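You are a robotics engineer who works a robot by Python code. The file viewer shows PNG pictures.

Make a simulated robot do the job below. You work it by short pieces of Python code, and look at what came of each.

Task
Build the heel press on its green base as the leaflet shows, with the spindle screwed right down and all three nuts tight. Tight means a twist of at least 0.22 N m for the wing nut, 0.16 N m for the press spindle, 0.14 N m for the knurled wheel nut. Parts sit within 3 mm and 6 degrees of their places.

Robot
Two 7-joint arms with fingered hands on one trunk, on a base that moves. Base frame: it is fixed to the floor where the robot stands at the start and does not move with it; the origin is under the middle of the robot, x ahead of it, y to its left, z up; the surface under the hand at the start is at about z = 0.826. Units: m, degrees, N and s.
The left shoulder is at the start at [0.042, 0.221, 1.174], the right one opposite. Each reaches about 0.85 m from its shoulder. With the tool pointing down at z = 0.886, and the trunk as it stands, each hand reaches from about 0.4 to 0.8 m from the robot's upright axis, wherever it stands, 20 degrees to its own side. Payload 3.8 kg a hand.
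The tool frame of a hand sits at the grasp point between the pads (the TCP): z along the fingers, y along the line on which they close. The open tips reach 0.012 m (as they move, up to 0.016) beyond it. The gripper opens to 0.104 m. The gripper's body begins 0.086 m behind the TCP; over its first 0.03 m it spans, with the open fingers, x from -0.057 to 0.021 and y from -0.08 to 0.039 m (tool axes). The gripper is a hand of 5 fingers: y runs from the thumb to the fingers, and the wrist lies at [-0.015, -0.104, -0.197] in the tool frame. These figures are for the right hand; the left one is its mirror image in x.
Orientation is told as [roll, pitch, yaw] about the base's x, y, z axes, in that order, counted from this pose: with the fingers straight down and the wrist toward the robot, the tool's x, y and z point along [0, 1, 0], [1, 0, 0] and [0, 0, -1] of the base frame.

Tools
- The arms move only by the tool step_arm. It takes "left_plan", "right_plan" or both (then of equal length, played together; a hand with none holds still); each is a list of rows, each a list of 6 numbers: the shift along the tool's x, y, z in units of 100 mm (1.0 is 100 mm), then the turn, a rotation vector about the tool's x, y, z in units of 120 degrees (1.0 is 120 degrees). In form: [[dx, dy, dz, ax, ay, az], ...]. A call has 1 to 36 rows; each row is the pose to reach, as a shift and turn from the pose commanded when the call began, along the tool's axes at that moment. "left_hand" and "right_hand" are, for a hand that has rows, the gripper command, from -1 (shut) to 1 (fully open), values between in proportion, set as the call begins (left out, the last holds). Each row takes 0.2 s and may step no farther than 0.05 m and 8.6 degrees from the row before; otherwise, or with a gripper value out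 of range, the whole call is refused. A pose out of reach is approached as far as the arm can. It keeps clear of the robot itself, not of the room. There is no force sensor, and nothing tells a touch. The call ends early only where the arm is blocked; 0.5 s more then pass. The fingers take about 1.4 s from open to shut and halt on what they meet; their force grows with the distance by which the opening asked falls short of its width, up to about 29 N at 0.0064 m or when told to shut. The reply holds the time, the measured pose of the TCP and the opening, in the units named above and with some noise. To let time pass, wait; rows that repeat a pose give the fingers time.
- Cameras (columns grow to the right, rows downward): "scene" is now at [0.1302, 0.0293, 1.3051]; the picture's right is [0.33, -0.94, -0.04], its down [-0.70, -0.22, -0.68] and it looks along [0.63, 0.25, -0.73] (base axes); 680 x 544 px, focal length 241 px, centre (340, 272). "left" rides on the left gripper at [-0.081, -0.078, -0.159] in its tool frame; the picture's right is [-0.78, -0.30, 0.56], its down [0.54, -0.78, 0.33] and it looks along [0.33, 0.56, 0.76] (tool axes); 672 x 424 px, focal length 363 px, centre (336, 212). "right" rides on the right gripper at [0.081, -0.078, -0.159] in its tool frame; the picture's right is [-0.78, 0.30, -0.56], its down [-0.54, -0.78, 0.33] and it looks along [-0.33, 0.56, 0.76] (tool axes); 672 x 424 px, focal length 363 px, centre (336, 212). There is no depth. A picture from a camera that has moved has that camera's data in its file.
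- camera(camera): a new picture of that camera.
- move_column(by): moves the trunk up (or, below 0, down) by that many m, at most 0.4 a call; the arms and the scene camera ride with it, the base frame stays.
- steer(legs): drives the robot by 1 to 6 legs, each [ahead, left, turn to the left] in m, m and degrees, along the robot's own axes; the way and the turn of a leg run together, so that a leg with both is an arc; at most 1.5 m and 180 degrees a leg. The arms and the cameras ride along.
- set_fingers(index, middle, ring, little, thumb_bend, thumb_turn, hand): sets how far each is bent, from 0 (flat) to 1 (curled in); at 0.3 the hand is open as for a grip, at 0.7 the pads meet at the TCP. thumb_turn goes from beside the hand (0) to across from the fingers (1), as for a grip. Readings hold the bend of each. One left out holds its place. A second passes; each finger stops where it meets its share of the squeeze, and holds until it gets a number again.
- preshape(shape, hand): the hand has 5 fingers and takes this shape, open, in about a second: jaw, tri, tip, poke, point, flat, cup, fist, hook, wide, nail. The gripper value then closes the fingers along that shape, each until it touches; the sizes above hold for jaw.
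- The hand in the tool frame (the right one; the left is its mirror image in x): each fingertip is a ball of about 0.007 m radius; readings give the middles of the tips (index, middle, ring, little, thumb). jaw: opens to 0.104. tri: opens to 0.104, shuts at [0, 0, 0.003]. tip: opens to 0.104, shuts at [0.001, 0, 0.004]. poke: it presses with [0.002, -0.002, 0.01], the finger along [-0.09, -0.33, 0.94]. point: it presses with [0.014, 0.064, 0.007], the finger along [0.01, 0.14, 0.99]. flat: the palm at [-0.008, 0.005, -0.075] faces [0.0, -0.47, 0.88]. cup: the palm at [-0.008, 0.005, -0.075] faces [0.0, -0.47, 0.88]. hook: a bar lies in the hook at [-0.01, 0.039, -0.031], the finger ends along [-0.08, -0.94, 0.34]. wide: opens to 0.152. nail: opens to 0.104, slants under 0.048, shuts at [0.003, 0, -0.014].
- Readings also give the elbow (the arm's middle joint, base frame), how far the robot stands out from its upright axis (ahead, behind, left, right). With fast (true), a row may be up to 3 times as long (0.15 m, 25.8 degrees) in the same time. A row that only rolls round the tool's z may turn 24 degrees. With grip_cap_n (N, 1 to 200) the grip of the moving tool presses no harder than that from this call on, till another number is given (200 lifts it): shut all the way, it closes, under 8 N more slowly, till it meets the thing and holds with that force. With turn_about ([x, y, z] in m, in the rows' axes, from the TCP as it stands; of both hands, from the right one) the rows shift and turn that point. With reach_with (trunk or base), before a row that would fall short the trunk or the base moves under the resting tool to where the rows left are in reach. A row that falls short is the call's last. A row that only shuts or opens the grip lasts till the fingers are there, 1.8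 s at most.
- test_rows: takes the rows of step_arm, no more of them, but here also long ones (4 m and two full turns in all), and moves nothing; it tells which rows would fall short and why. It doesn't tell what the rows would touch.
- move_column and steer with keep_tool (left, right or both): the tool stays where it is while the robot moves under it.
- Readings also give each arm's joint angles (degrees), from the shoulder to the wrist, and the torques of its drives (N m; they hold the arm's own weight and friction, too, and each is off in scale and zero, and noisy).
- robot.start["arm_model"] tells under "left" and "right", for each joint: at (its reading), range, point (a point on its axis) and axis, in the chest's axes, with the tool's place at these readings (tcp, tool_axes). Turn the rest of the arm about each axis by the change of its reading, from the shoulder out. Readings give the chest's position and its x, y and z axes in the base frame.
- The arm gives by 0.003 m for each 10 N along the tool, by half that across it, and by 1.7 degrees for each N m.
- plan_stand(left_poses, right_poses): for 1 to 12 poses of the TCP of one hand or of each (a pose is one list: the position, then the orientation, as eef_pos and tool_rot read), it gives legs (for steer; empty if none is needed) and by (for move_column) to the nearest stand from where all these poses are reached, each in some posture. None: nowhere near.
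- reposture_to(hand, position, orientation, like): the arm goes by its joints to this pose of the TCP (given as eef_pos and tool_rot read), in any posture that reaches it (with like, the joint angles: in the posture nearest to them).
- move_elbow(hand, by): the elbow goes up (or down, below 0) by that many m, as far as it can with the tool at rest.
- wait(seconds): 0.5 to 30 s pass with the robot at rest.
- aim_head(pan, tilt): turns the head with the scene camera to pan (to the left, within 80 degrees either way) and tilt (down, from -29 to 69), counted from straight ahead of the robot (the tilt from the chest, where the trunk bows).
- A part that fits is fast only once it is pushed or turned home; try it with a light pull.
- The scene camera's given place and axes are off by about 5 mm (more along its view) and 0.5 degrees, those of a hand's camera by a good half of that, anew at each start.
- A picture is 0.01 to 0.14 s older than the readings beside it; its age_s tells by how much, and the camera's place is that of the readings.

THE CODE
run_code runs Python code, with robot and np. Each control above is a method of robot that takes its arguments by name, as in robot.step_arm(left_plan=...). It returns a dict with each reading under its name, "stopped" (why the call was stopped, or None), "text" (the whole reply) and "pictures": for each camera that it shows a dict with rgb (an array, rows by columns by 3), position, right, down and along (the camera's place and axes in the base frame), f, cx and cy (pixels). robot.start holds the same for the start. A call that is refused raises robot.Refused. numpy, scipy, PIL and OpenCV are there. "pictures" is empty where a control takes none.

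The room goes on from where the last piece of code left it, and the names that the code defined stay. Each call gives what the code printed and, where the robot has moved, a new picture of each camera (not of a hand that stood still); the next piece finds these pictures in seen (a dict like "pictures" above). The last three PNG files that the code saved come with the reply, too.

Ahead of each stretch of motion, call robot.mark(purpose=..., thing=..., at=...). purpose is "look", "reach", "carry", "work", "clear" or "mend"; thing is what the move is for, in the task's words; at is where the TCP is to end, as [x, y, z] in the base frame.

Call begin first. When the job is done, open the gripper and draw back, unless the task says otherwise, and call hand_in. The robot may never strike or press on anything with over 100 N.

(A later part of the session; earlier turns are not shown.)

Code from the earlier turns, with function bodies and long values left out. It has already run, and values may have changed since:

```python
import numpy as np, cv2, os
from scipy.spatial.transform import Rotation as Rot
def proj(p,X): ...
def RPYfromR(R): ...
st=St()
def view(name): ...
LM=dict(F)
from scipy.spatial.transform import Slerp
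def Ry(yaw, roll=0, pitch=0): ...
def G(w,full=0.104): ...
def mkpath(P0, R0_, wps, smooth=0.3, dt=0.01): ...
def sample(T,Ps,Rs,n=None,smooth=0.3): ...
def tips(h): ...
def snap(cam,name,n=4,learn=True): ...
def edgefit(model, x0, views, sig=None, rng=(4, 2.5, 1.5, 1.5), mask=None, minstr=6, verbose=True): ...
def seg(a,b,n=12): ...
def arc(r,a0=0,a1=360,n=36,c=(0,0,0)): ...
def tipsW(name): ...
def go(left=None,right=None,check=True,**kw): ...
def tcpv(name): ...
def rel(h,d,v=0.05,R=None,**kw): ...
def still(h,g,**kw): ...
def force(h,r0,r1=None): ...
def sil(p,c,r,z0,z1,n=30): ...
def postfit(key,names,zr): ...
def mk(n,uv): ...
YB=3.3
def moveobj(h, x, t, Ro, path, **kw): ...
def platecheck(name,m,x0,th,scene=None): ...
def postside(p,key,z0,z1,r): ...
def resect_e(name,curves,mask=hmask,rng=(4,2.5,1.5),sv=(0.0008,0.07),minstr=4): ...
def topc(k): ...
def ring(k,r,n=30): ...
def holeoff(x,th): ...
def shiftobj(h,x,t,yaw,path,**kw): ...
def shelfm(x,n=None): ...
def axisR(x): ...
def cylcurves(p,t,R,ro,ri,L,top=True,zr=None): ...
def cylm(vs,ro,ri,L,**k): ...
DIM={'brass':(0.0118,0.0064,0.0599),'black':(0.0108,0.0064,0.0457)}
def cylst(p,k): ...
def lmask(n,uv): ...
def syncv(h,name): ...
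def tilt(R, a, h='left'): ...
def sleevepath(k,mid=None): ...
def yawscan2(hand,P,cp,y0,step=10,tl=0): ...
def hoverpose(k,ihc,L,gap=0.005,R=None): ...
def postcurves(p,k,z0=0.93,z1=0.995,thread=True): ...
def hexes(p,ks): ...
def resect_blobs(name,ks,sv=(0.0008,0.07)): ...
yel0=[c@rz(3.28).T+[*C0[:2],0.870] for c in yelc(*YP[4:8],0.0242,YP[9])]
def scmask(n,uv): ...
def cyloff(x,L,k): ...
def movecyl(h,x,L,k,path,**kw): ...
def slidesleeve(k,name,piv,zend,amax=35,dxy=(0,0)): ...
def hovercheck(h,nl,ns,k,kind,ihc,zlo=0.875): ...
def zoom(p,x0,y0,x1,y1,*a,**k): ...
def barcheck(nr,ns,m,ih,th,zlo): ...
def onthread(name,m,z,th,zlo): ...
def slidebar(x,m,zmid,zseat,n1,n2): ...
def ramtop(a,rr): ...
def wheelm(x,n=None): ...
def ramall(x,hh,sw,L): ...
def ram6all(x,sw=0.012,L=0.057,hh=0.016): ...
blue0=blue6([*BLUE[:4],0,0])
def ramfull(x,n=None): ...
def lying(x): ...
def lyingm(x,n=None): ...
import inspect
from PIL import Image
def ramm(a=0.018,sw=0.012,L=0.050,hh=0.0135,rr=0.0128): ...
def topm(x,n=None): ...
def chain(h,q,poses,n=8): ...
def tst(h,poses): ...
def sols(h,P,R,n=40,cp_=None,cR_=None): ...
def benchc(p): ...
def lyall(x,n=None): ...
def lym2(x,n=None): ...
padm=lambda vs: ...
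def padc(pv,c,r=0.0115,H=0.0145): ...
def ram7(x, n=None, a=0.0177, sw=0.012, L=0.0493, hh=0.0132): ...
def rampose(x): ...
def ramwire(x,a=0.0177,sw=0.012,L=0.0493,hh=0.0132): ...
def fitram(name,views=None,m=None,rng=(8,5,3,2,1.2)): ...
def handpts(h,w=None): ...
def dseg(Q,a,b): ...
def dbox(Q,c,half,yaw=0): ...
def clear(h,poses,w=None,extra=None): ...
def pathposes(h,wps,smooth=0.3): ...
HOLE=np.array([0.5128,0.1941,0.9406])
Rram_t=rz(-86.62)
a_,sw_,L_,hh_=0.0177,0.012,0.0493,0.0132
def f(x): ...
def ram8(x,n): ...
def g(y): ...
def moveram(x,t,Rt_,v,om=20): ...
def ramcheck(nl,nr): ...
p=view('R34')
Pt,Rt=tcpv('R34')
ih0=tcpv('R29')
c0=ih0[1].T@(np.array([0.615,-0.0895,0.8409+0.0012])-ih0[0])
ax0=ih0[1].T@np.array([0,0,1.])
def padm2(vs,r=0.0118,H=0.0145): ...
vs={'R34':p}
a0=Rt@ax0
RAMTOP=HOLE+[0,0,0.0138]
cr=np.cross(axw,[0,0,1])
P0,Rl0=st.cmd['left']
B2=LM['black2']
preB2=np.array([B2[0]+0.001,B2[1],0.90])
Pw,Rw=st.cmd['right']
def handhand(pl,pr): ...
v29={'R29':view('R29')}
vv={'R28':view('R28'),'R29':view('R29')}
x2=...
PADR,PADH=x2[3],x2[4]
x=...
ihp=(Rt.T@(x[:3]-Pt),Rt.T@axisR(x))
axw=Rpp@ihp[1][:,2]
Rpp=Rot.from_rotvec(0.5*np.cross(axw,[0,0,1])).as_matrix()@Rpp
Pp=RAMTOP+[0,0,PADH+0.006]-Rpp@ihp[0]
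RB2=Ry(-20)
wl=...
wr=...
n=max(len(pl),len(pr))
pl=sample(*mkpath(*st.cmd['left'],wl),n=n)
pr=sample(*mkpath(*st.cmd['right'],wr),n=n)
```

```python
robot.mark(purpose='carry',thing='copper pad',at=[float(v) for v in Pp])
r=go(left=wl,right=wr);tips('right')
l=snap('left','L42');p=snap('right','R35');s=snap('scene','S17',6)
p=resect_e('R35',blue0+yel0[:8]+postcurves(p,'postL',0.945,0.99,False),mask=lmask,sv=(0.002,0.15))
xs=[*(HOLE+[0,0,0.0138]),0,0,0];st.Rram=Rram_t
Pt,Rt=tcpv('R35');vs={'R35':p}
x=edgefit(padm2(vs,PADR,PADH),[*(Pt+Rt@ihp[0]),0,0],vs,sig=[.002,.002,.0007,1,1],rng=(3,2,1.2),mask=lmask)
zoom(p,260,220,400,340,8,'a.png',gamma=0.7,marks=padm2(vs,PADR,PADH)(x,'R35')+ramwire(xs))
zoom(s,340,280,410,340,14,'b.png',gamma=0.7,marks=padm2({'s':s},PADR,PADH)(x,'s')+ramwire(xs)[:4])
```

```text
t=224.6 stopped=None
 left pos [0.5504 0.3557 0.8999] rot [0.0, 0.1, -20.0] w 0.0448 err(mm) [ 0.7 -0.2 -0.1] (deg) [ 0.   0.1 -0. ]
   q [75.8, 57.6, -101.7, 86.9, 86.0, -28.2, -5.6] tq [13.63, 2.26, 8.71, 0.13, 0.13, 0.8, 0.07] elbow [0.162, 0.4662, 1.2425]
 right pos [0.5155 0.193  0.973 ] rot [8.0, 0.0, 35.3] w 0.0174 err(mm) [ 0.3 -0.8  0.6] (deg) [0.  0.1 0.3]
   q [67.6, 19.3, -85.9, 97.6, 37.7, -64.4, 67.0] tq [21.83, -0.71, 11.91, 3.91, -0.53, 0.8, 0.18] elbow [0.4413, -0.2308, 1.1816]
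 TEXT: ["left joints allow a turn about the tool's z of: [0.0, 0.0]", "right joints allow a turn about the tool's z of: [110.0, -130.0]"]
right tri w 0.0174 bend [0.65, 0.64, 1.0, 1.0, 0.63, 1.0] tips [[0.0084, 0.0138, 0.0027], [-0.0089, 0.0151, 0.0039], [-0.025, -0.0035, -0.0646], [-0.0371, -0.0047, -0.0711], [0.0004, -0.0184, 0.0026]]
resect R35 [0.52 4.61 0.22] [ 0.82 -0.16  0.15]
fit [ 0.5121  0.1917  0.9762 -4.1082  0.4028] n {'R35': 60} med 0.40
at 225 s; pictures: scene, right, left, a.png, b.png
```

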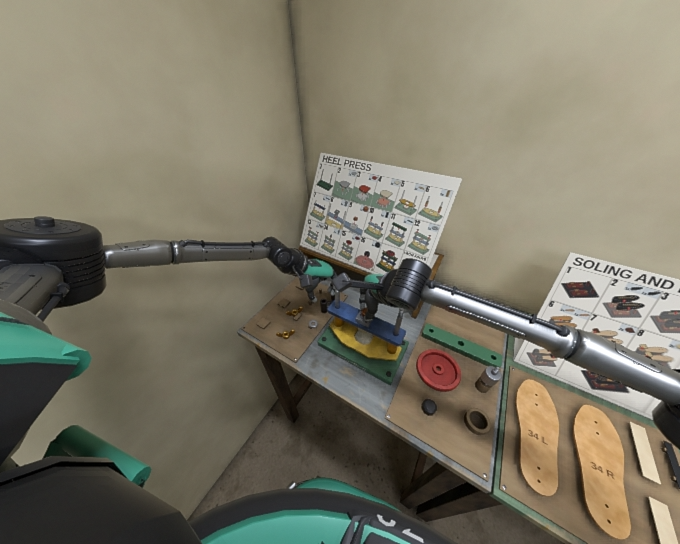

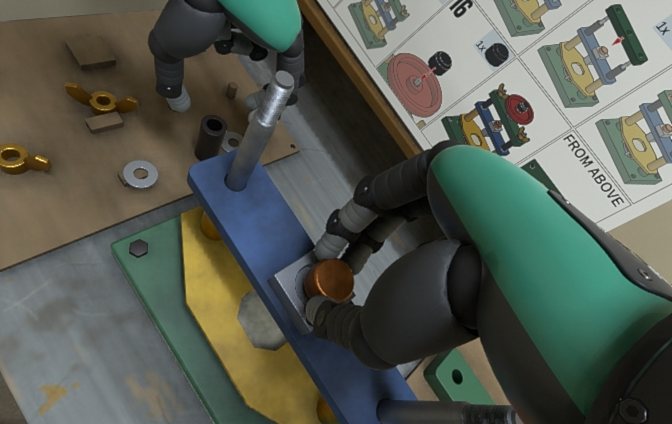

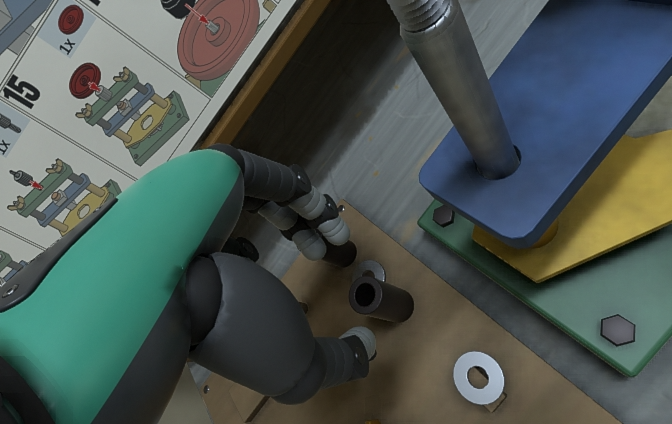

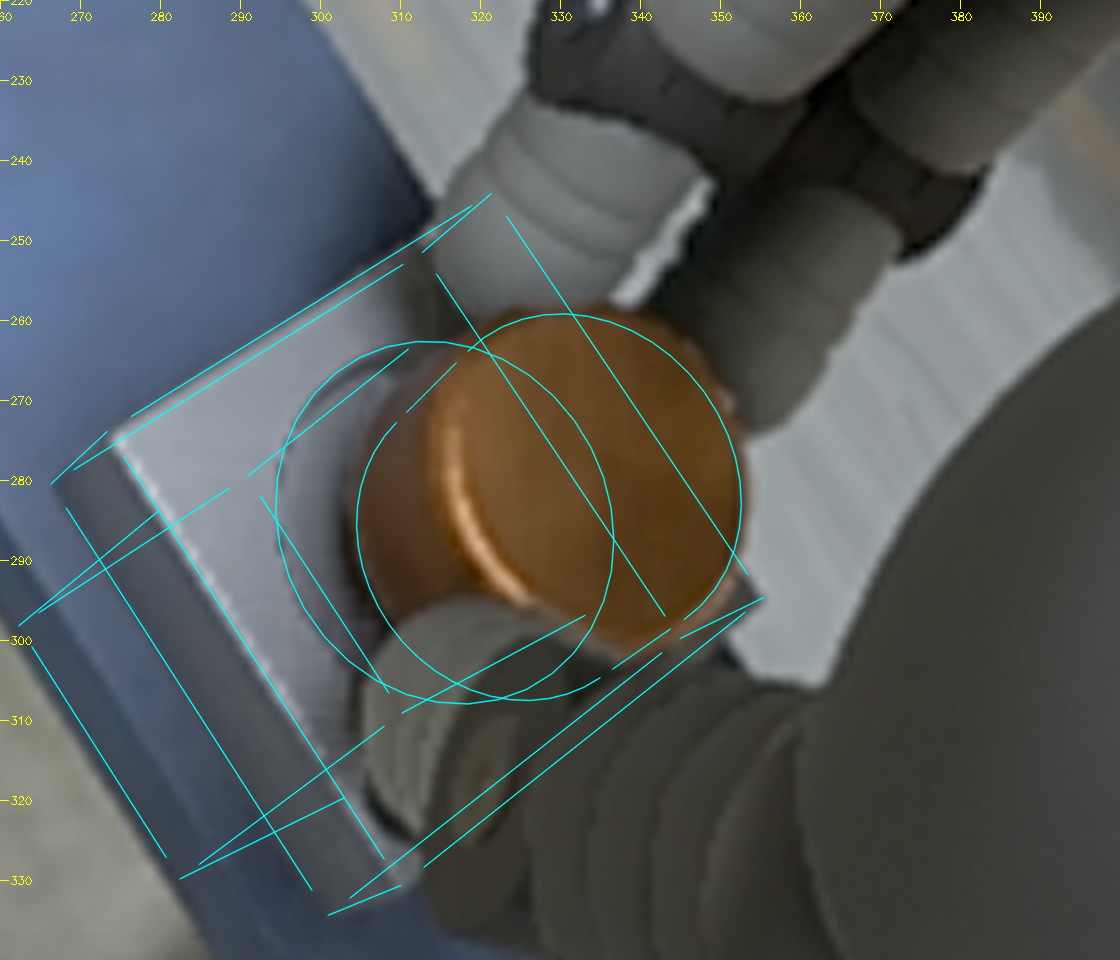

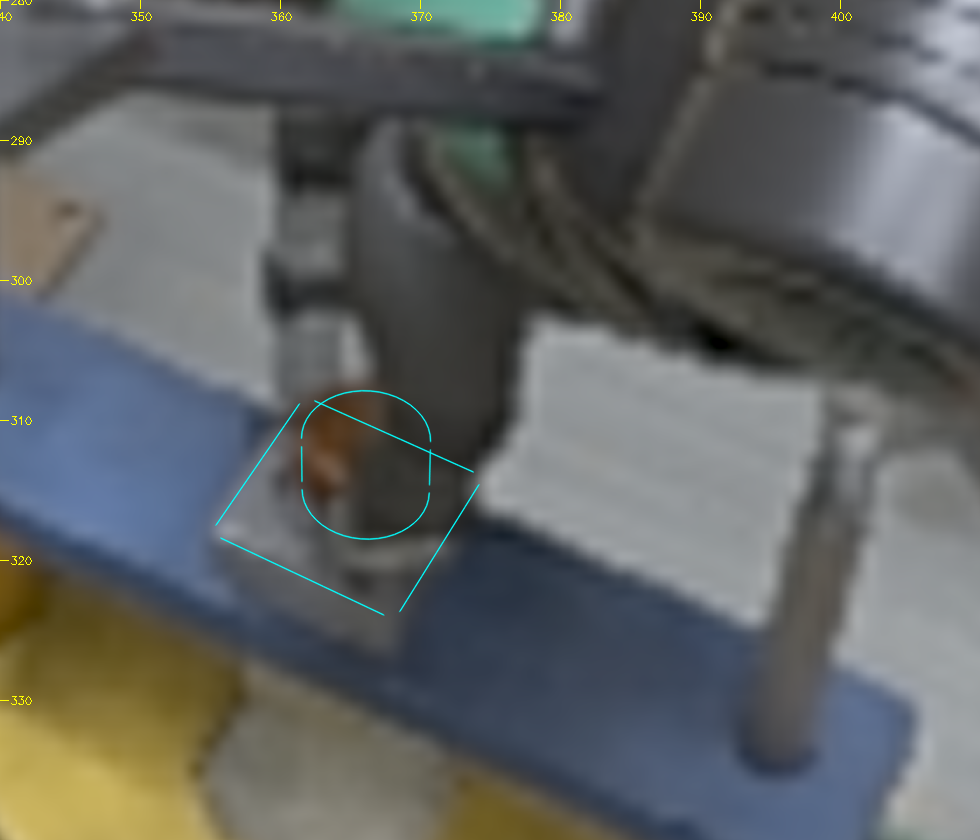

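```python
a=zoom(view('L38'),165,70,225,135,10,gamma=0.6);b=zoom(view('L39'),190,85,250,150,10,gamma=0.6)
Image.fromarray(np.hstack([a,b])).save('a.png')
p=resect_e('R35',blue0+yel0[:8]+postcurves(p,'postL',0.945,0.99,False)+[topc('postL'),ring('washer1',0.013)],mask=lmask,sv=(0.004,0.5),rng=(6,4,2.5,1.5))
print(np.round(tcpv('R35')[0],4),np.round(RPYfromR(tcpv('R35')[1]),2))
def ramtop9(x,n=None):
    R,t=rampose(x);a=a_
    c=[seg([-a,-a+.002,0],[-a,0.006,0],10),seg([-a+.002,-a,0],[a-.004,-a,0],14),seg([-a+.002,-a,-hh_],[a-.004,-a,-hh_],14),arc(0.0128,190,260,12)]
    return [q@R.T+t for q in c]
xs=edgefit(ramtop9,xs,{'R35':p},sig=[.0005,.0005,.0004,.2,.2,1.5],rng=(3,2,1.2),minstr=4)
zoom(p,100,60,420,400,3,'b.png',gamma=0.7,marks=blue0+yel0[:8]+ramtop9(xs)+[topc('postL'),ring('washer1',0.013)])
```

```text
resect R35 [0.   3.01 0.1 ] [ 0.43 -0.02 -0.07]
[0.5158 0.1925 0.9725] [ 8.04 -0.39 35.41]
fit [0.5127 0.1939 0.9543 0.0205 0.0104 0.1147] n {'R35': 49} med 0.11
at 225 s; pictures: a.png, b.png
```

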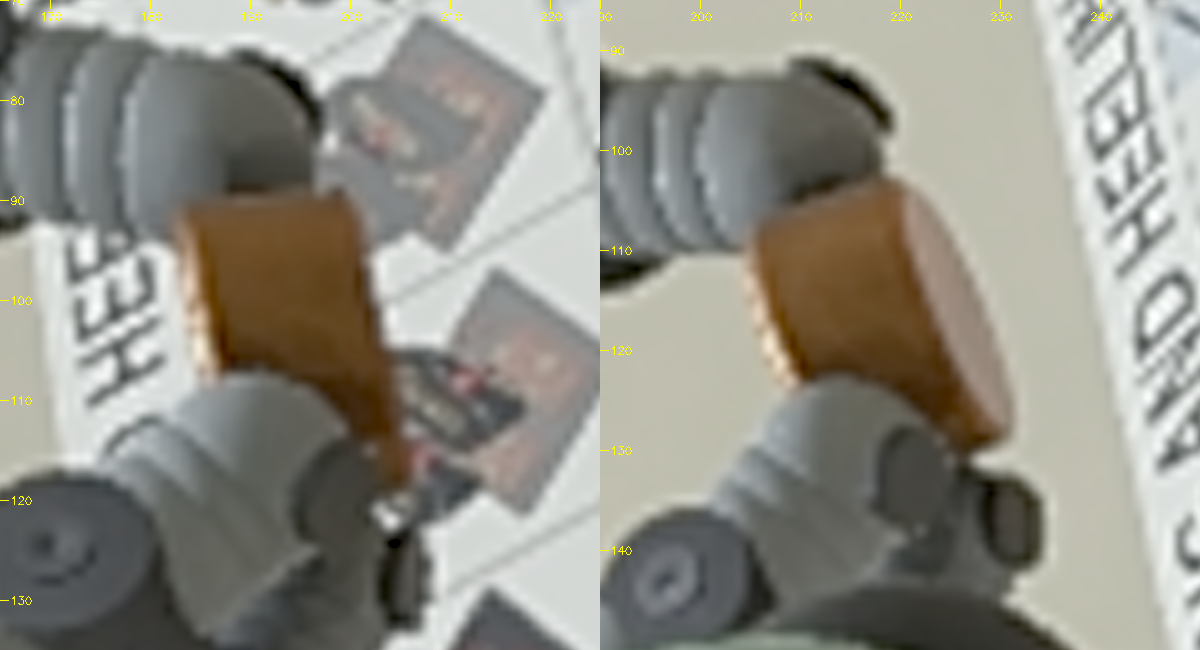

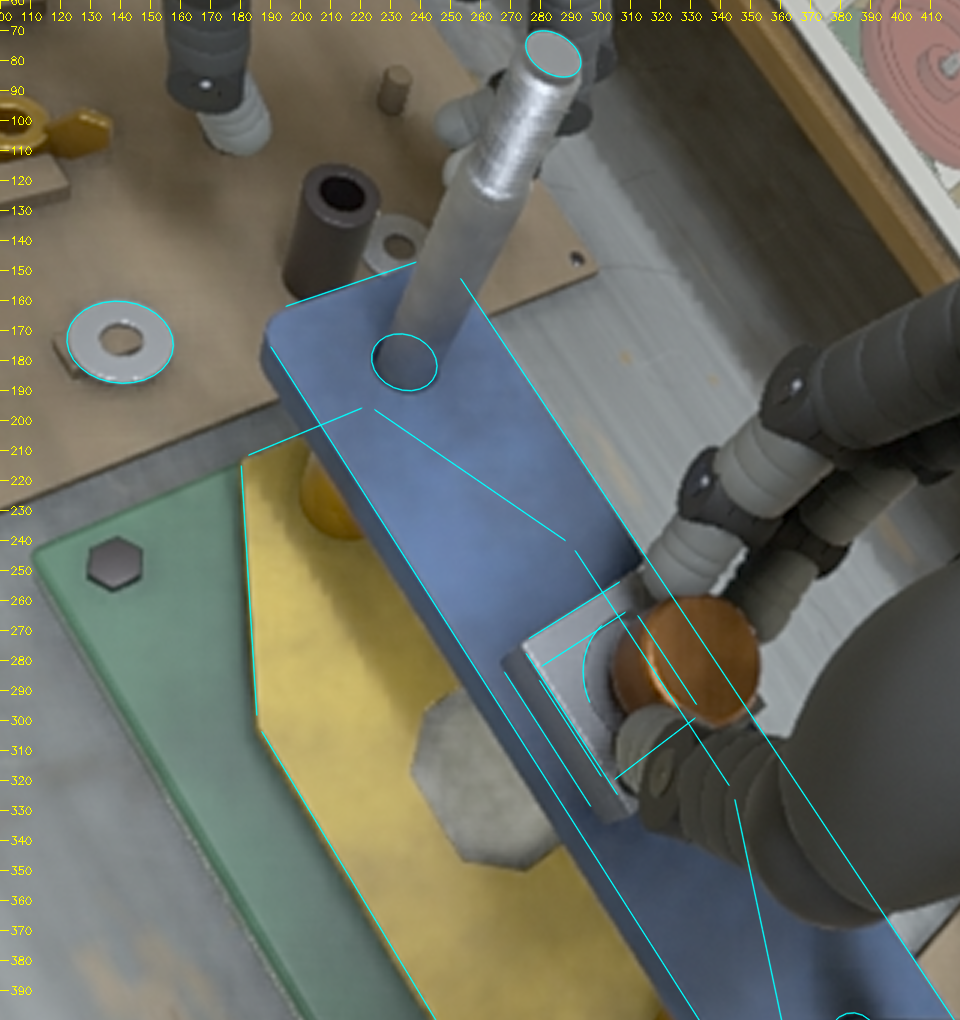

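```python
def padsil(pv,c,r,H,R=np.eye(3),e=0.0008):
    cs=cylcurves(pv,np.array(c)-R@[0,0,e],R,r,0,H-2*e);return cs
# dims from the side view, in the same state as R31
lv=view('L38');rv=view('R31');Pt1,Rt1=tcpv('R31');c1=Pt1+Rt1@c0
vv={'R31':rv}
xa=edgefit(lambda x,n:padsil(vv[n],x[:3],x[3],x[4]),[*c1,0.012,0.0143],vv,sig=[.002,.002,.0005,.001,.001],rng=(3,2,1.2),mask=lmask)
def both(pv,c,r,H):
    d=pv['position']-c;az=np.degrees(np.arctan2(d[1],d[0]));return sil(pv,c,r,c[2]-H+0.002,c[2]-0.002,10)+[arc(r,az-50,az+50,14,c=c),arc(r,az-70,az+70,14,c=c-[0,0,H])]
zoom(lv,165,70,225,135,12,'b.png',gamma=0.6,marks=[arc(xa[3],c=xa[:3]),arc(xa[3],c=xa[:3]-[0,0,xa[4]])]+list(tipsW('R31')[[0,1,4]]))
Pt,Rt=tcpv('R35');vs={'R35':p}
xb=edgefit(lambda x,n:padsil(vs[n],x[:3],x[3],x[4]),[*(Pt+Rt@(Rt1.T@(xa[:3]-Pt1))),xa[3],xa[4]],vs,sig=[.002,.002,.0002,.0003,.0003],rng=(3,2,1.2),mask=lambda n,uv:lmask(n,uv)&~((uv[:,1]>293)&(uv[:,0]<338)))
print('pad-recess',np.round((xb[:3]-[0,0,xb[4]]-xs[:3])*1000,1))
zoom(p,270,235,380,335,9,'a.png',gamma=0.7,marks=padsil(p,xb[:3],xb[3],xb[4])+ramtop9(xs))
```

```text
fit [0.5435 0.0074 1.0498 0.0118 0.0121] n {'R31': 60} med 0.08
fit [0.513  0.1917 0.9742 0.012  0.012 ] n {'R35': 50} med 0.30
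pad-recess [ 0.3 -2.2  7.9]
at 225 s; pictures: b.png, a.png
```

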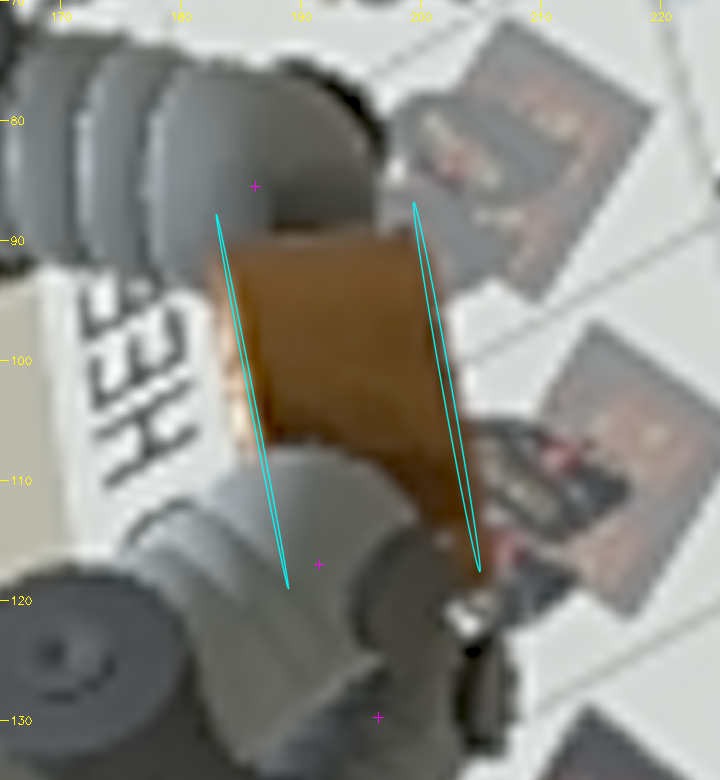

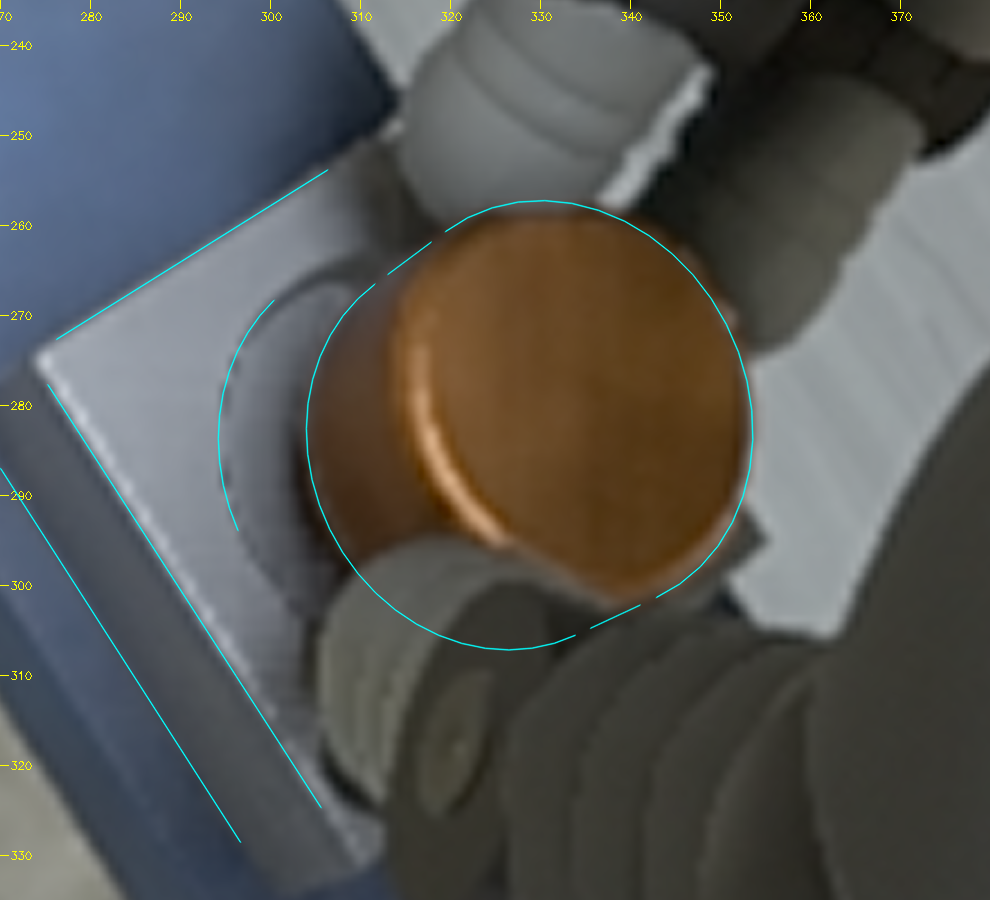

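```python
ihc_pad=Rt1.T@(xa[:3]-Pt1);cpad=Pt+Rt@ihc_pad;print('est',np.round((cpad-xs[:3])*1000,1))
off=0.5*((cpad-xs[:3])+(xb[:3]-xs[:3]));dxy=-off[:2];print(dxy)
l=view('L42');vs={'L42':l};ro,ri,Lb=DIM['black']
xk=edgefit(lambda x,n:cylcurves(l,x[:3],np.eye(3),ro,ri,Lb),[*LM['black2']],vs,sig=[.003,.003,.001],rng=(5,3,1.5),mask=lmask)
eL=st.cmd['left'][0]-tcpv('L42')[0];print(np.round(eL*1000,1))
PL=np.array([xk[0],xk[1],0.8723-0.005])+RB2[:,1]*0.001+eL*[1,1,0];print(PL)
clear('left',[(PL,RB2)],w=0.038)
P0=st.cmd['right'][0];r0=dict(st.r)
r=go(right=[(P0+[*dxy,-0.002],None,0.015),(P0+[*dxy,-0.0062],None,0.015)],left=[(PL+[0,0,0.015],None,0.05),(PL,None,0.04)],gl=G(0.037));print(force('right',r0))
p=snap('right','R36');l=snap('left','L43')
p=resect_e('R36',blue0+yel0[:8]+postcurves(p,'postL',0.945,0.99,False)+[topc('postL'),ring('washer1',0.013)]+ramtop9(xs)[:3],mask=lmask,sv=(0.004,0.5),rng=(6,4,2.5,1.5))
Pt,Rt=tcpv('R36');cpad=Pt+Rt@ihc_pad;print('pad top - ram top',np.round((cpad-xs[:3])*1000,1))
a=zoom(p,270,235,380,335,8,gamma=0.7,marks=padsil(p,cpad,xa[3],xa[4])+ramtop9(xs))
xk2=edgefit(lambda x,n:cylcurves(l,x[:3],np.eye(3),ro,ri,Lb),xk,{'L43':l},sig=[.003,.003,.001],rng=(5,3,1.5),mask=lmask);print(tcpv('L43')[1].T@(xk2-tcpv('L43')[0]))
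b=zoom(l,290,215,440,375,5,gamma=0.6,marks=cylcurves(l,xk2,np.eye(3),ro,ri,Lb))
Image.fromarray(np.hstack([a,b])).save('a.png')
```

```text
est [ 0.2 -2.4 19.9]
[-0.00026289  0.00229255]
fit [0.5487 0.3566 0.8739] n {'L42': 135} med 0.24
[-0.2 -0.3 -1. ]
[0.54935568 0.3559456  0.8673    ]
left clear mm (row,pt) {'postL': (33, 0, 28), 'postR': (169, 0, 28), 'blue': (51, 0, 4), 'shelf': (55, 0, 18), 'leaflet': (43, 0, 18)}
t=226.3 stopped=None
 left pos [0.5486 0.3566 0.8694] rot [0.0, 0.1, -20.0] w 0.0387 err(mm) [-0.8  0.7  2.1] (deg) [ 0.   0.1 -0. ]
   q [73.5, 54.8, -103.8, 82.8, 87.6, -24.0, -7.6] tq [13.38, 2.45, 8.13, -0.33, 0.07, 0.76, 0.02] elbow [0.1746, 0.4577, 1.2327]
 right pos [0.5156 0.1955 0.9662] rot [8.1, -0.3, 35.3] w 0.0179 err(mm) [ 0.6 -0.6 -0. ] (deg) [ 0.3 -0.   0.3]
   q [67.2, 18.8, -86.1, 96.8, 37.1, -63.9, 67.0] tq [20.07, -0.06, 9.62, 2.75, -0.25, 0.15, 0.18] elbow [0.4396, -0.2283, 1.18]
 TEXT: ["left joints allow a turn about the tool's z of: [0.0, 0.0]", "right joints allow a turn about the tool's z of: [110.0, -120.0]"]
[-0.3  0.6  4.8]
resect R36 [0.6  1.13 0.8 ] [ 0.35  0.03 -0.03]
pad top - ram top [ 0.   0.1 15. ]
fit [0.5485 0.3567 0.8729] n {'L43': 134} med 0.37
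[ 0.00035528 -0.00068148 -0.00525822]
at 226 s; pictures: scene, right, left, a.png
```

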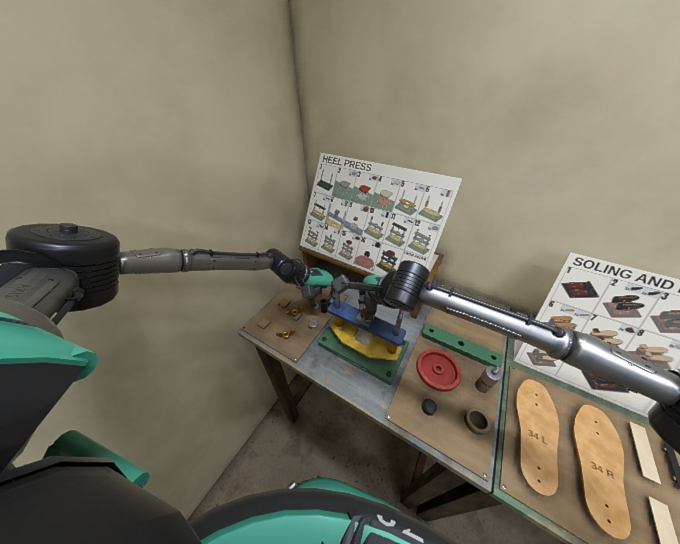

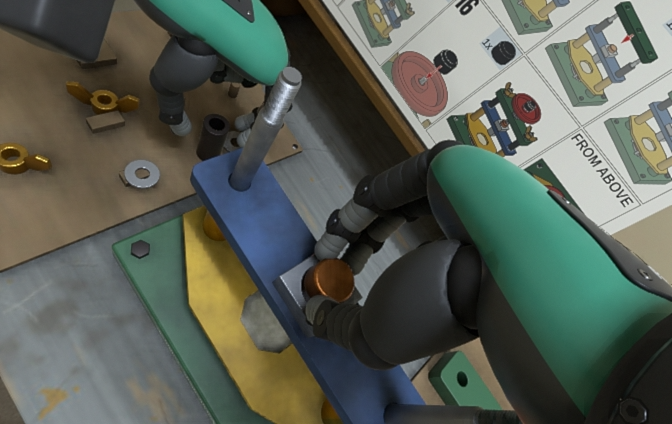

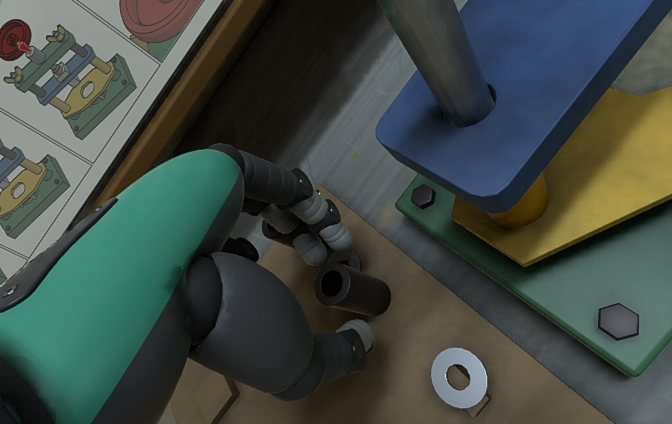

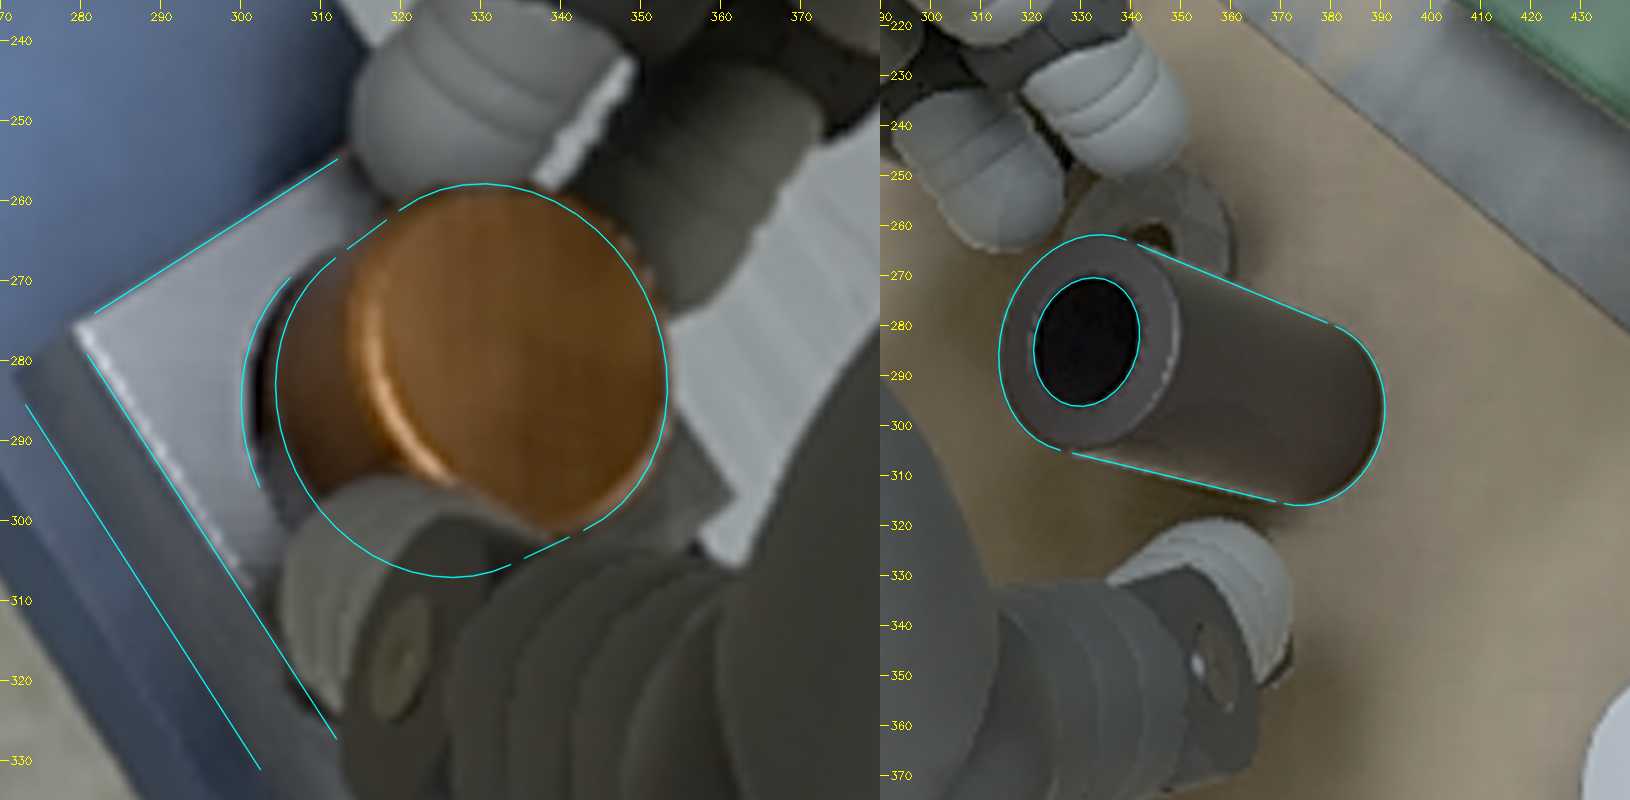

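```python
r0=dict(st.r)
r=rel('right',[0,0,-0.004],0.012);print(force('right',r0));tips('right')
p=snap('right','R37')
p=resect_e('R37',blue0+yel0[:8]+postcurves(p,'postL',0.945,0.99,False)+[topc('postL'),ring('washer1',0.013)]+ramtop9(xs)[:3],mask=lmask,sv=(0.004,0.5),rng=(6,4,2.5,1.5))
Pt,Rt=tcpv('R37');cpad=Pt+Rt@ihc_pad;print('pad top - ram top',np.round((cpad-xs[:3])*1000,1))
zoom(p,270,235,380,335,8,'a.png',gamma=0.7,marks=padsil(p,cpad,xa[3],xa[4])[:1]+ramtop9(xs))
```

```text
t=227.3 stopped=None
 right pos [0.5159 0.1976 0.9662] rot [7.9, -0.5, 35.3] w 0.0185 err(mm) [0.9 1.5 4. ] (deg) [ 0.2 -0.3  0.3]
   q [67.0, 18.7, -86.1, 96.6, 36.6, -63.7, 67.1] tq [15.93, 0.06, 5.92, 1.19, 0.5, -0.18, 0.17] elbow [0.4401, -0.227, 1.1789]
 TEXT: ["right joints allow a turn about the tool's z of: [110.0, -120.0]"]
[ 0.1 -2.6 10.3]
right tri w 0.0185 bend [0.65, 0.65, 1.0, 1.0, 0.63, 1.0] tips [[0.0084, 0.0138, 0.0027], [-0.0092, 0.0141, 0.0031], [-0.025, -0.0035, -0.0646], [-0.0371, -0.0047, -0.0711], [0.0017, -0.0173, 0.0035]]
resect R37 [-0.48  1.59 -0.08] [0.51 0.09 0.04]
pad top - ram top [ 0.2  0.6 14.6]
at 227 s; pictures: scene, a.png
```

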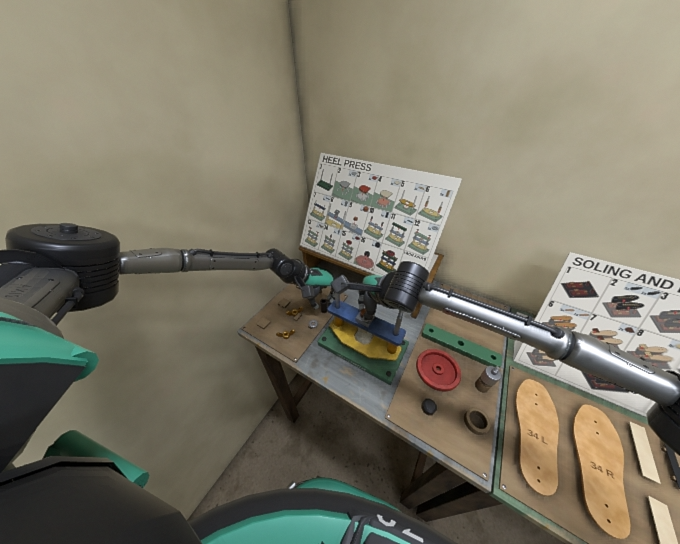

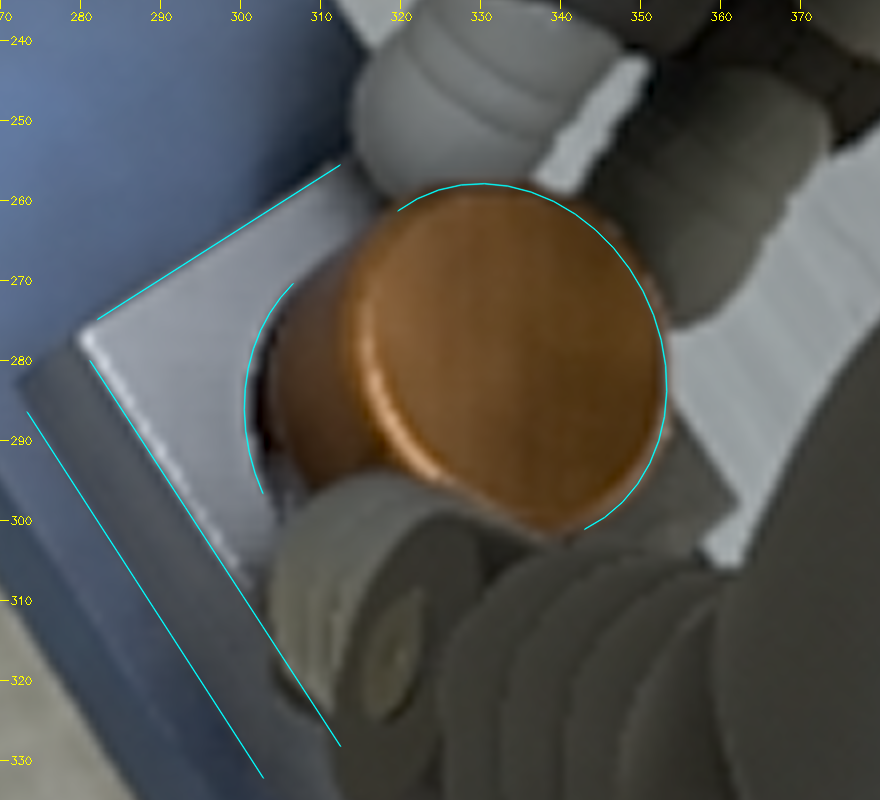

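```python
robot.mark(purpose='clear',thing='copper pad',at=[float(v) for v in st.cmd['right'][0]+[0,0,0.003]])
r=rel('right',[0,0.0003,0.003],0.02,quiet=True)
r=still('right',G(0.036));tips('right')
p=snap('right','R38')
p=resect_e('R38',blue0+yel0[:8]+postcurves(p,'postL',0.945,0.99,False)+[topc('postL'),ring('washer1',0.013)]+ramtop9(xs)[:3],mask=lmask,sv=(0.004,0.5),rng=(6,4,2.5,1.5))
zoom(p,270,235,380,335,9,'a.png',gamma=0.7,marks=padsil(p,xs[:3]+[0,0,0.0095],xa[3],xa[4])[:1]+ramtop9(xs))
```

```text
t=229.6 stopped=None
 right pos [0.514  0.1956 0.9652] rot [7.9, 0.0, 35.2] w 0.0363 err(mm) [-1.  -0.8 -0. ] (deg) [-0.1  0.1  0.2]
   q [66.9, 18.7, -86.1, 96.6, 36.8, -63.9, 67.1] tq [21.69, -0.38, 10.89, 3.41, -0.55, 0.67, 0.15] elbow [0.4385, -0.2259, 1.1778]
 TEXT: ["right joints allow a turn about the tool's z of: [110.0, -120.0]"]
right tri w 0.0363 bend [0.56, 0.56, 0.96, 0.97, 0.55, 1.0] tips [[0.009, 0.0241, 0.0042], [-0.009, 0.0251, 0.0038], [-0.0254, -0.0075, -0.0563], [-0.037, -0.0064, -0.0635], [-0.0001, -0.0268, 0.0029]]
resect R38 [0.95 1.42 0.63] [ 0.35  0.02 -0.1 ]
at 230 s; pictures: scene, right, a.png
```

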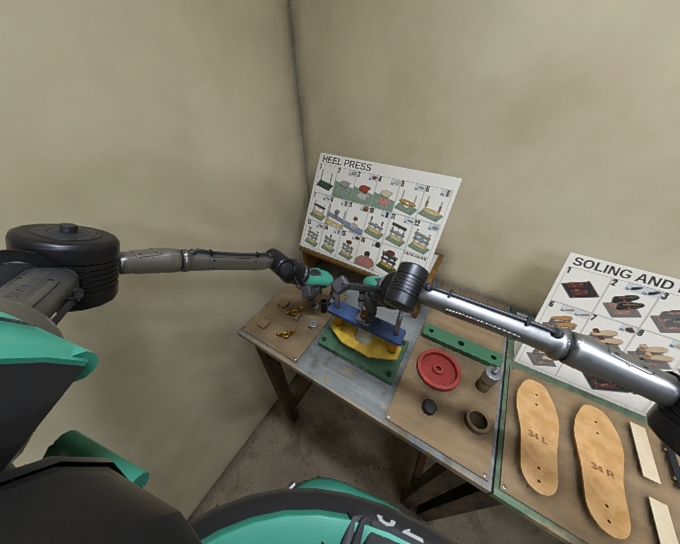

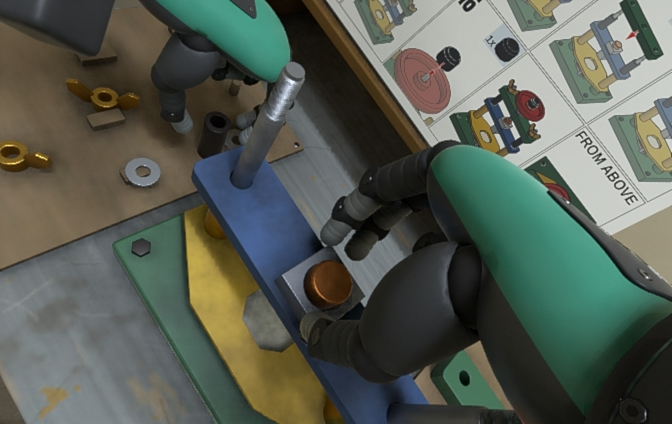

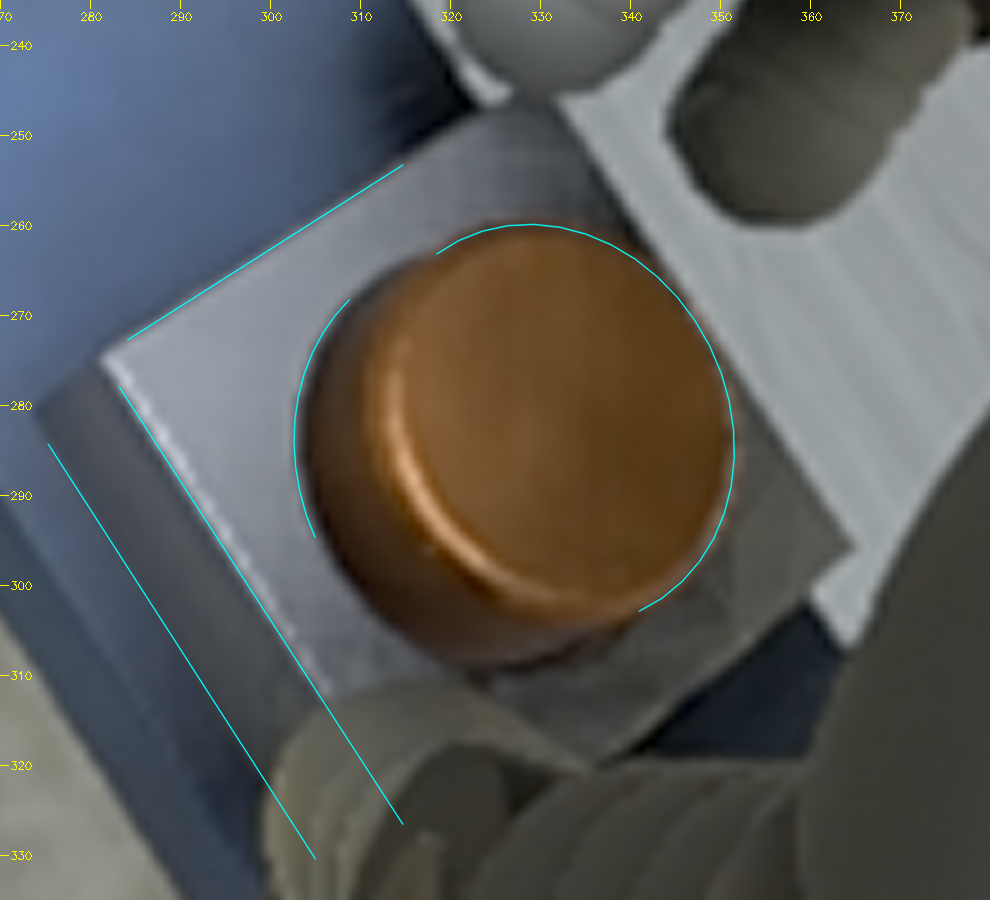

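```python
robot.mark(purpose='reach',thing='black sleeve',at=[float(v) for v in st.cmd['left'][0]])
r=still('left',-1,grip_cap_n=10);tips('left')
l=snap('left','L44');ro,ri,Lb=DIM['black'];vs={'L44':l}
xk=edgefit(cylm(vs,ro,ri,Lb),[*xk2,0,0],vs,sig=[.003,.003,.001,3,3],rng=(5,3,1.5),mask=lmask)
Pt,Rt=tcpv('L44');ihc=Rt.T@(xk[:3]-Pt);print(ihc)
RS=Ry(-8)
Ph=hoverpose('postL',ihc,Lb,0.006,RS)
P0=st.cmd['left'][0]
wl=[(P0+[0,0,0.016],None,0.03),(P0+[0,0.003,0.07],None,0.1),([0.535,0.345,1.07],RS,0.15),(Ph+[0.003,0.015,0.012],RS,0.12),(Ph,RS,0.05)]
Q0,Rq=st.cmd['right'];RG=Ry(3.45);preG=np.array([0.655,-0.0293,0.89])
wr=[(Q0+[0,0,0.03],None,0.08),([0.517,0.19,1.07],None,0.15),([0.59,0.02,1.06],Ry(12),0.22),([0.65,-0.028,0.96],RG,0.18),(preG,RG,0.1)]
pl=pathposes('left',wl);pr=pathposes('right',wr);n=max(len(pl),len(pr));print(len(pl),len(pr))
pl=sample(*mkpath(*st.cmd['left'],wl),n=n);pr=sample(*mkpath(*st.cmd['right'],wr),n=n)
clear('left',pl,extra=np.array([[*(ihc+[0,0,Lb-0.008]),0.012]]));clear('right',pr,w=0.05);handhand(pl,pr)
go(left=wl,right=wr,test=True);zoom(l,290,215,440,375,5,'a.png',gamma=0.6,marks=cylm(vs,ro,ri,Lb)(xk,'L44'))
```

```text
t=231.5 stopped=None
 left pos [0.5489 0.3566 0.8691] rot [0.0, 0.1, -20.0] w 0.0158 err(mm) [-0.5  0.7  1.8] (deg) [ 0.   0.1 -0. ]
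   q [73.5, 54.8, -103.9, 82.8, 87.6, -24.0, -7.6] tq [14.33, 2.35, 8.34, 0.2, 0.15, 0.73, 0.04] elbow [0.1761, 0.4576, 1.2285]
 TEXT: ["left joints allow a turn about the tool's z of: [0.0, 0.0]"]
left tri w 0.0158 bend [0.69, 0.66, 0.98, 0.99, 0.62, 1.0] tips [[-0.0089, 0.0096, 0.0033], [0.0088, 0.0136, 0.0033], [0.0248, -0.0073, -0.0601], [0.0359, -0.0076, -0.0663], [0.0002, -0.017, 0.0034]]
fit [ 0.5463  0.358   0.8739 -0.5726 -1.3258] n {'L44': 69} med 0.17
[ 0.00072412 -0.00347557 -0.00647004]
16 18
left clear mm (row,pt) {'postL': (-4, 17, 29), 'postR': (140, 17, 0), 'blue': (50, 6, 0), 'shelf': (55, 0, 18), 'leaflet': (42, 3, 16)}
right clear mm (row,pt) {'postL': (44, 0, 0), 'postR': (18, 6, 20), 'blue': (18, 0, 20), 'shelf': (98, 11, 0), 'leaflet': (109, 0, 6)}
hand-hand [ 89.  89.  88.  87.  91. 118. 143. 142. 147. 155. 162. 179. 195. 206.
 194. 188. 185. 184.]
every row is in reach
left fingertips at the last pose, as now bent (base frame): [[0.52, 0.263, 1.073], [0.526, 0.28, 1.073], [0.508, 0.299, 1.136], [0.509, 0.31, 1.142], [0.495, 0.275, 1.073]]
right fingertips at the last pose, as now bent (base frame): [[0.678, -0.019, 0.886], [0.68, -0.037, 0.886], [0.649, -0.055, 0.946], [0.649, -0.066, 0.952], [0.629, -0.031, 0.887]]
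at 232 s; pictures: scene, left, a.png
```

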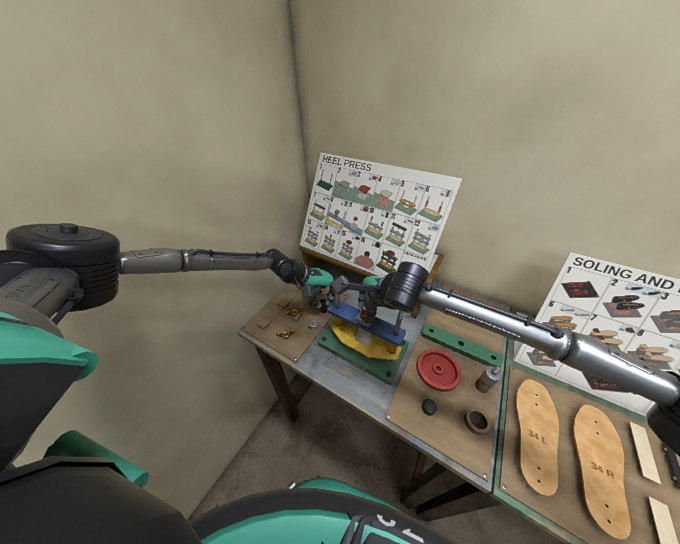

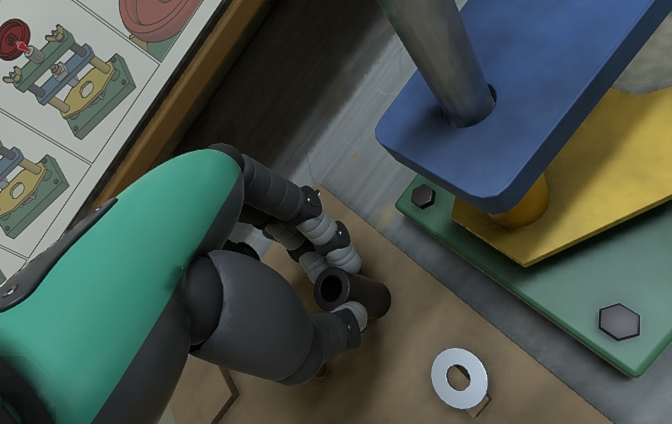

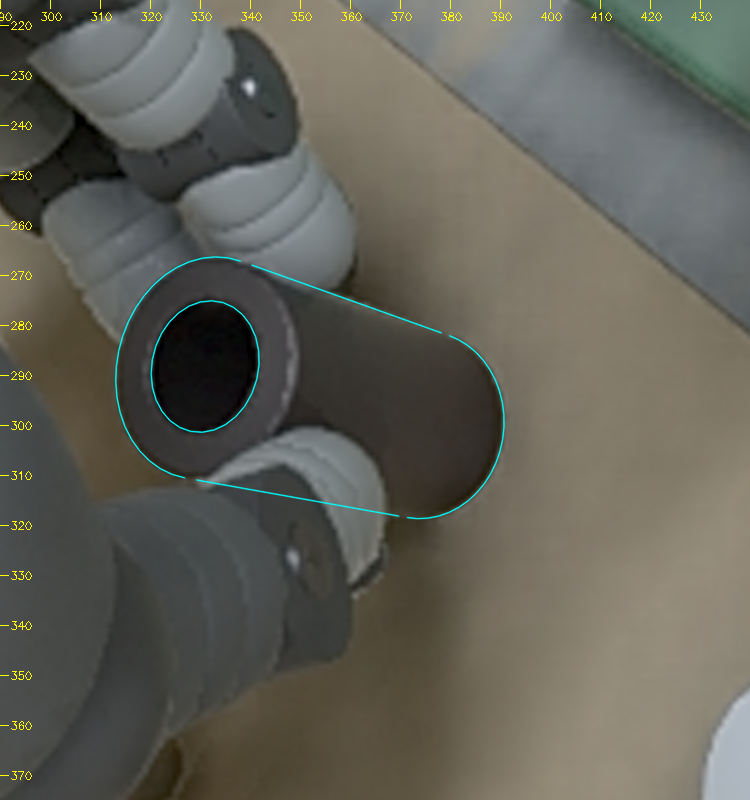

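```python
robot.mark(purpose='carry',thing='black sleeve',at=[float(v) for v in Ph])
r=go(left=wl,right=wr,gr=G(0.05));tips('left')
st.extra=lambda p:blue0+yel0[:8]
def hovercheck2(h,nl,ns,k,ihc,zlo=0.945):
    ro,ri,L=DIM['black'];o='postR' if k=='postL' else 'postL'
    p=snap(h,nl);s=snap('scene',ns,6)
    p=resect_e(nl,postcurves(p,k,zlo,0.995,False)*2+st.extra(p),mask=lmask,sv=(0.002,0.25),rng=(5,3,2,1.5))
    s=resect_e(ns,postcurves(s,k,zlo+0.005,0.995,False)+postcurves(s,o,0.99,0.998,False)+yel0[:8]+blue0[:4],mask=lmask,rng=(2,1.5,1))
    Pt,Rt=tcpv(nl);st.Ptrue[h]=Pt;vs={nl:p};m=cylm(vs,ro,ri,L)
    x=edgefit(m,[*(Pt+Rt@ihc),0,0],vs,sig=[.003,.003,.001,4,4],rng=(5,3,1.5),mask=lmask);cyloff(x,L,k)
    vs={nl:p,ns:s};m=cylm(vs,ro,ri,L)
    x=edgefit(m,x,vs,sig=[.003,.003,.002,4,4],rng=(3,2,1.2),mask=lmask);cyloff(x,L,k)
    u=proj(s,x[:3]-[0,0,0.04]).astype(int)
    a=zoom(p,290,230,480,350,5,gamma=0.7,marks=m(x,nl)+postcurves(p,k,zlo))
    c=zoom(s,u[0]-25,u[1]-35,u[0]+25,u[1]+40,8,gamma=0.7,marks=m(x,ns)+postcurves(s,k,zlo))
    Image.fromarray(np.hstack([a,c])).save('a.png');return x
xk=hovercheck2('left','L45','S18','postL',ihc)
```

```text
t=235.8 stopped=None
 left pos [0.5127 0.2727 1.0766] rot [-0.1, 0.0, -8.2] w 0.0128 err(mm) [0.6 0.5 0.8] (deg) [-0.1  0.  -0.2]
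   q [95.8, 65.4, -98.8, 118.2, 67.9, -53.8, 37.6] tq [12.19, 0.47, 8.99, -0.67, -0.31, 0.72, 0.04] elbow [0.1363, 0.478, 1.3036]
 right pos [ 0.6541 -0.0295  0.8899] rot [0.1, 0.3, 3.3] w 0.0487 err(mm) [-0.9 -0.2 -0.1] (deg) [ 0.1  0.3 -0.2]
   q [62.2, 40.2, -86.7, 93.0, 29.2, -64.7, 79.6] tq [21.47, 0.64, 10.7, 3.1, -0.61, 0.36, 0.22] elbow [0.4183, -0.3379, 1.1803]
 TEXT: ["left joints allow a turn about the tool's z of: [190.0, -140.0]", "right joints allow a turn about the tool's z of: [110.0, -50.0]"]
left tri w 0.0128 bend [0.68, 0.65, 1.0, 1.0, 0.63, 1.0] tips [[-0.0088, 0.0084, 0.0034], [0.0087, 0.0139, 0.0038], [0.0248, -0.0055, -0.0649], [0.0377, -0.0042, -0.071], [-0.0007, -0.0165, 0.0025]]
resect L45 [ 1.86 -1.7  -0.29] [-0.21 -0.31  0.2 ]
resect S18 [0.72 1.2  2.31] [ 0.04 -0.02  0.01]
fit [ 0.5106  0.2721  1.0818  0.7491 -0.7862] n {'L45': 70} med 0.13
bottom-post [ 2.4 -0.7  5.6] tilt [ 0.7 -0.8]
fit [ 0.5109  0.2724  1.0812  0.5762 -0.6785] n {'L45': 70, 'S18': 137} med 0.32
bottom-post [ 2.7 -0.5  5. ] tilt [ 0.6 -0.7]
at 236 s; pictures: scene, right, left, a.png
```

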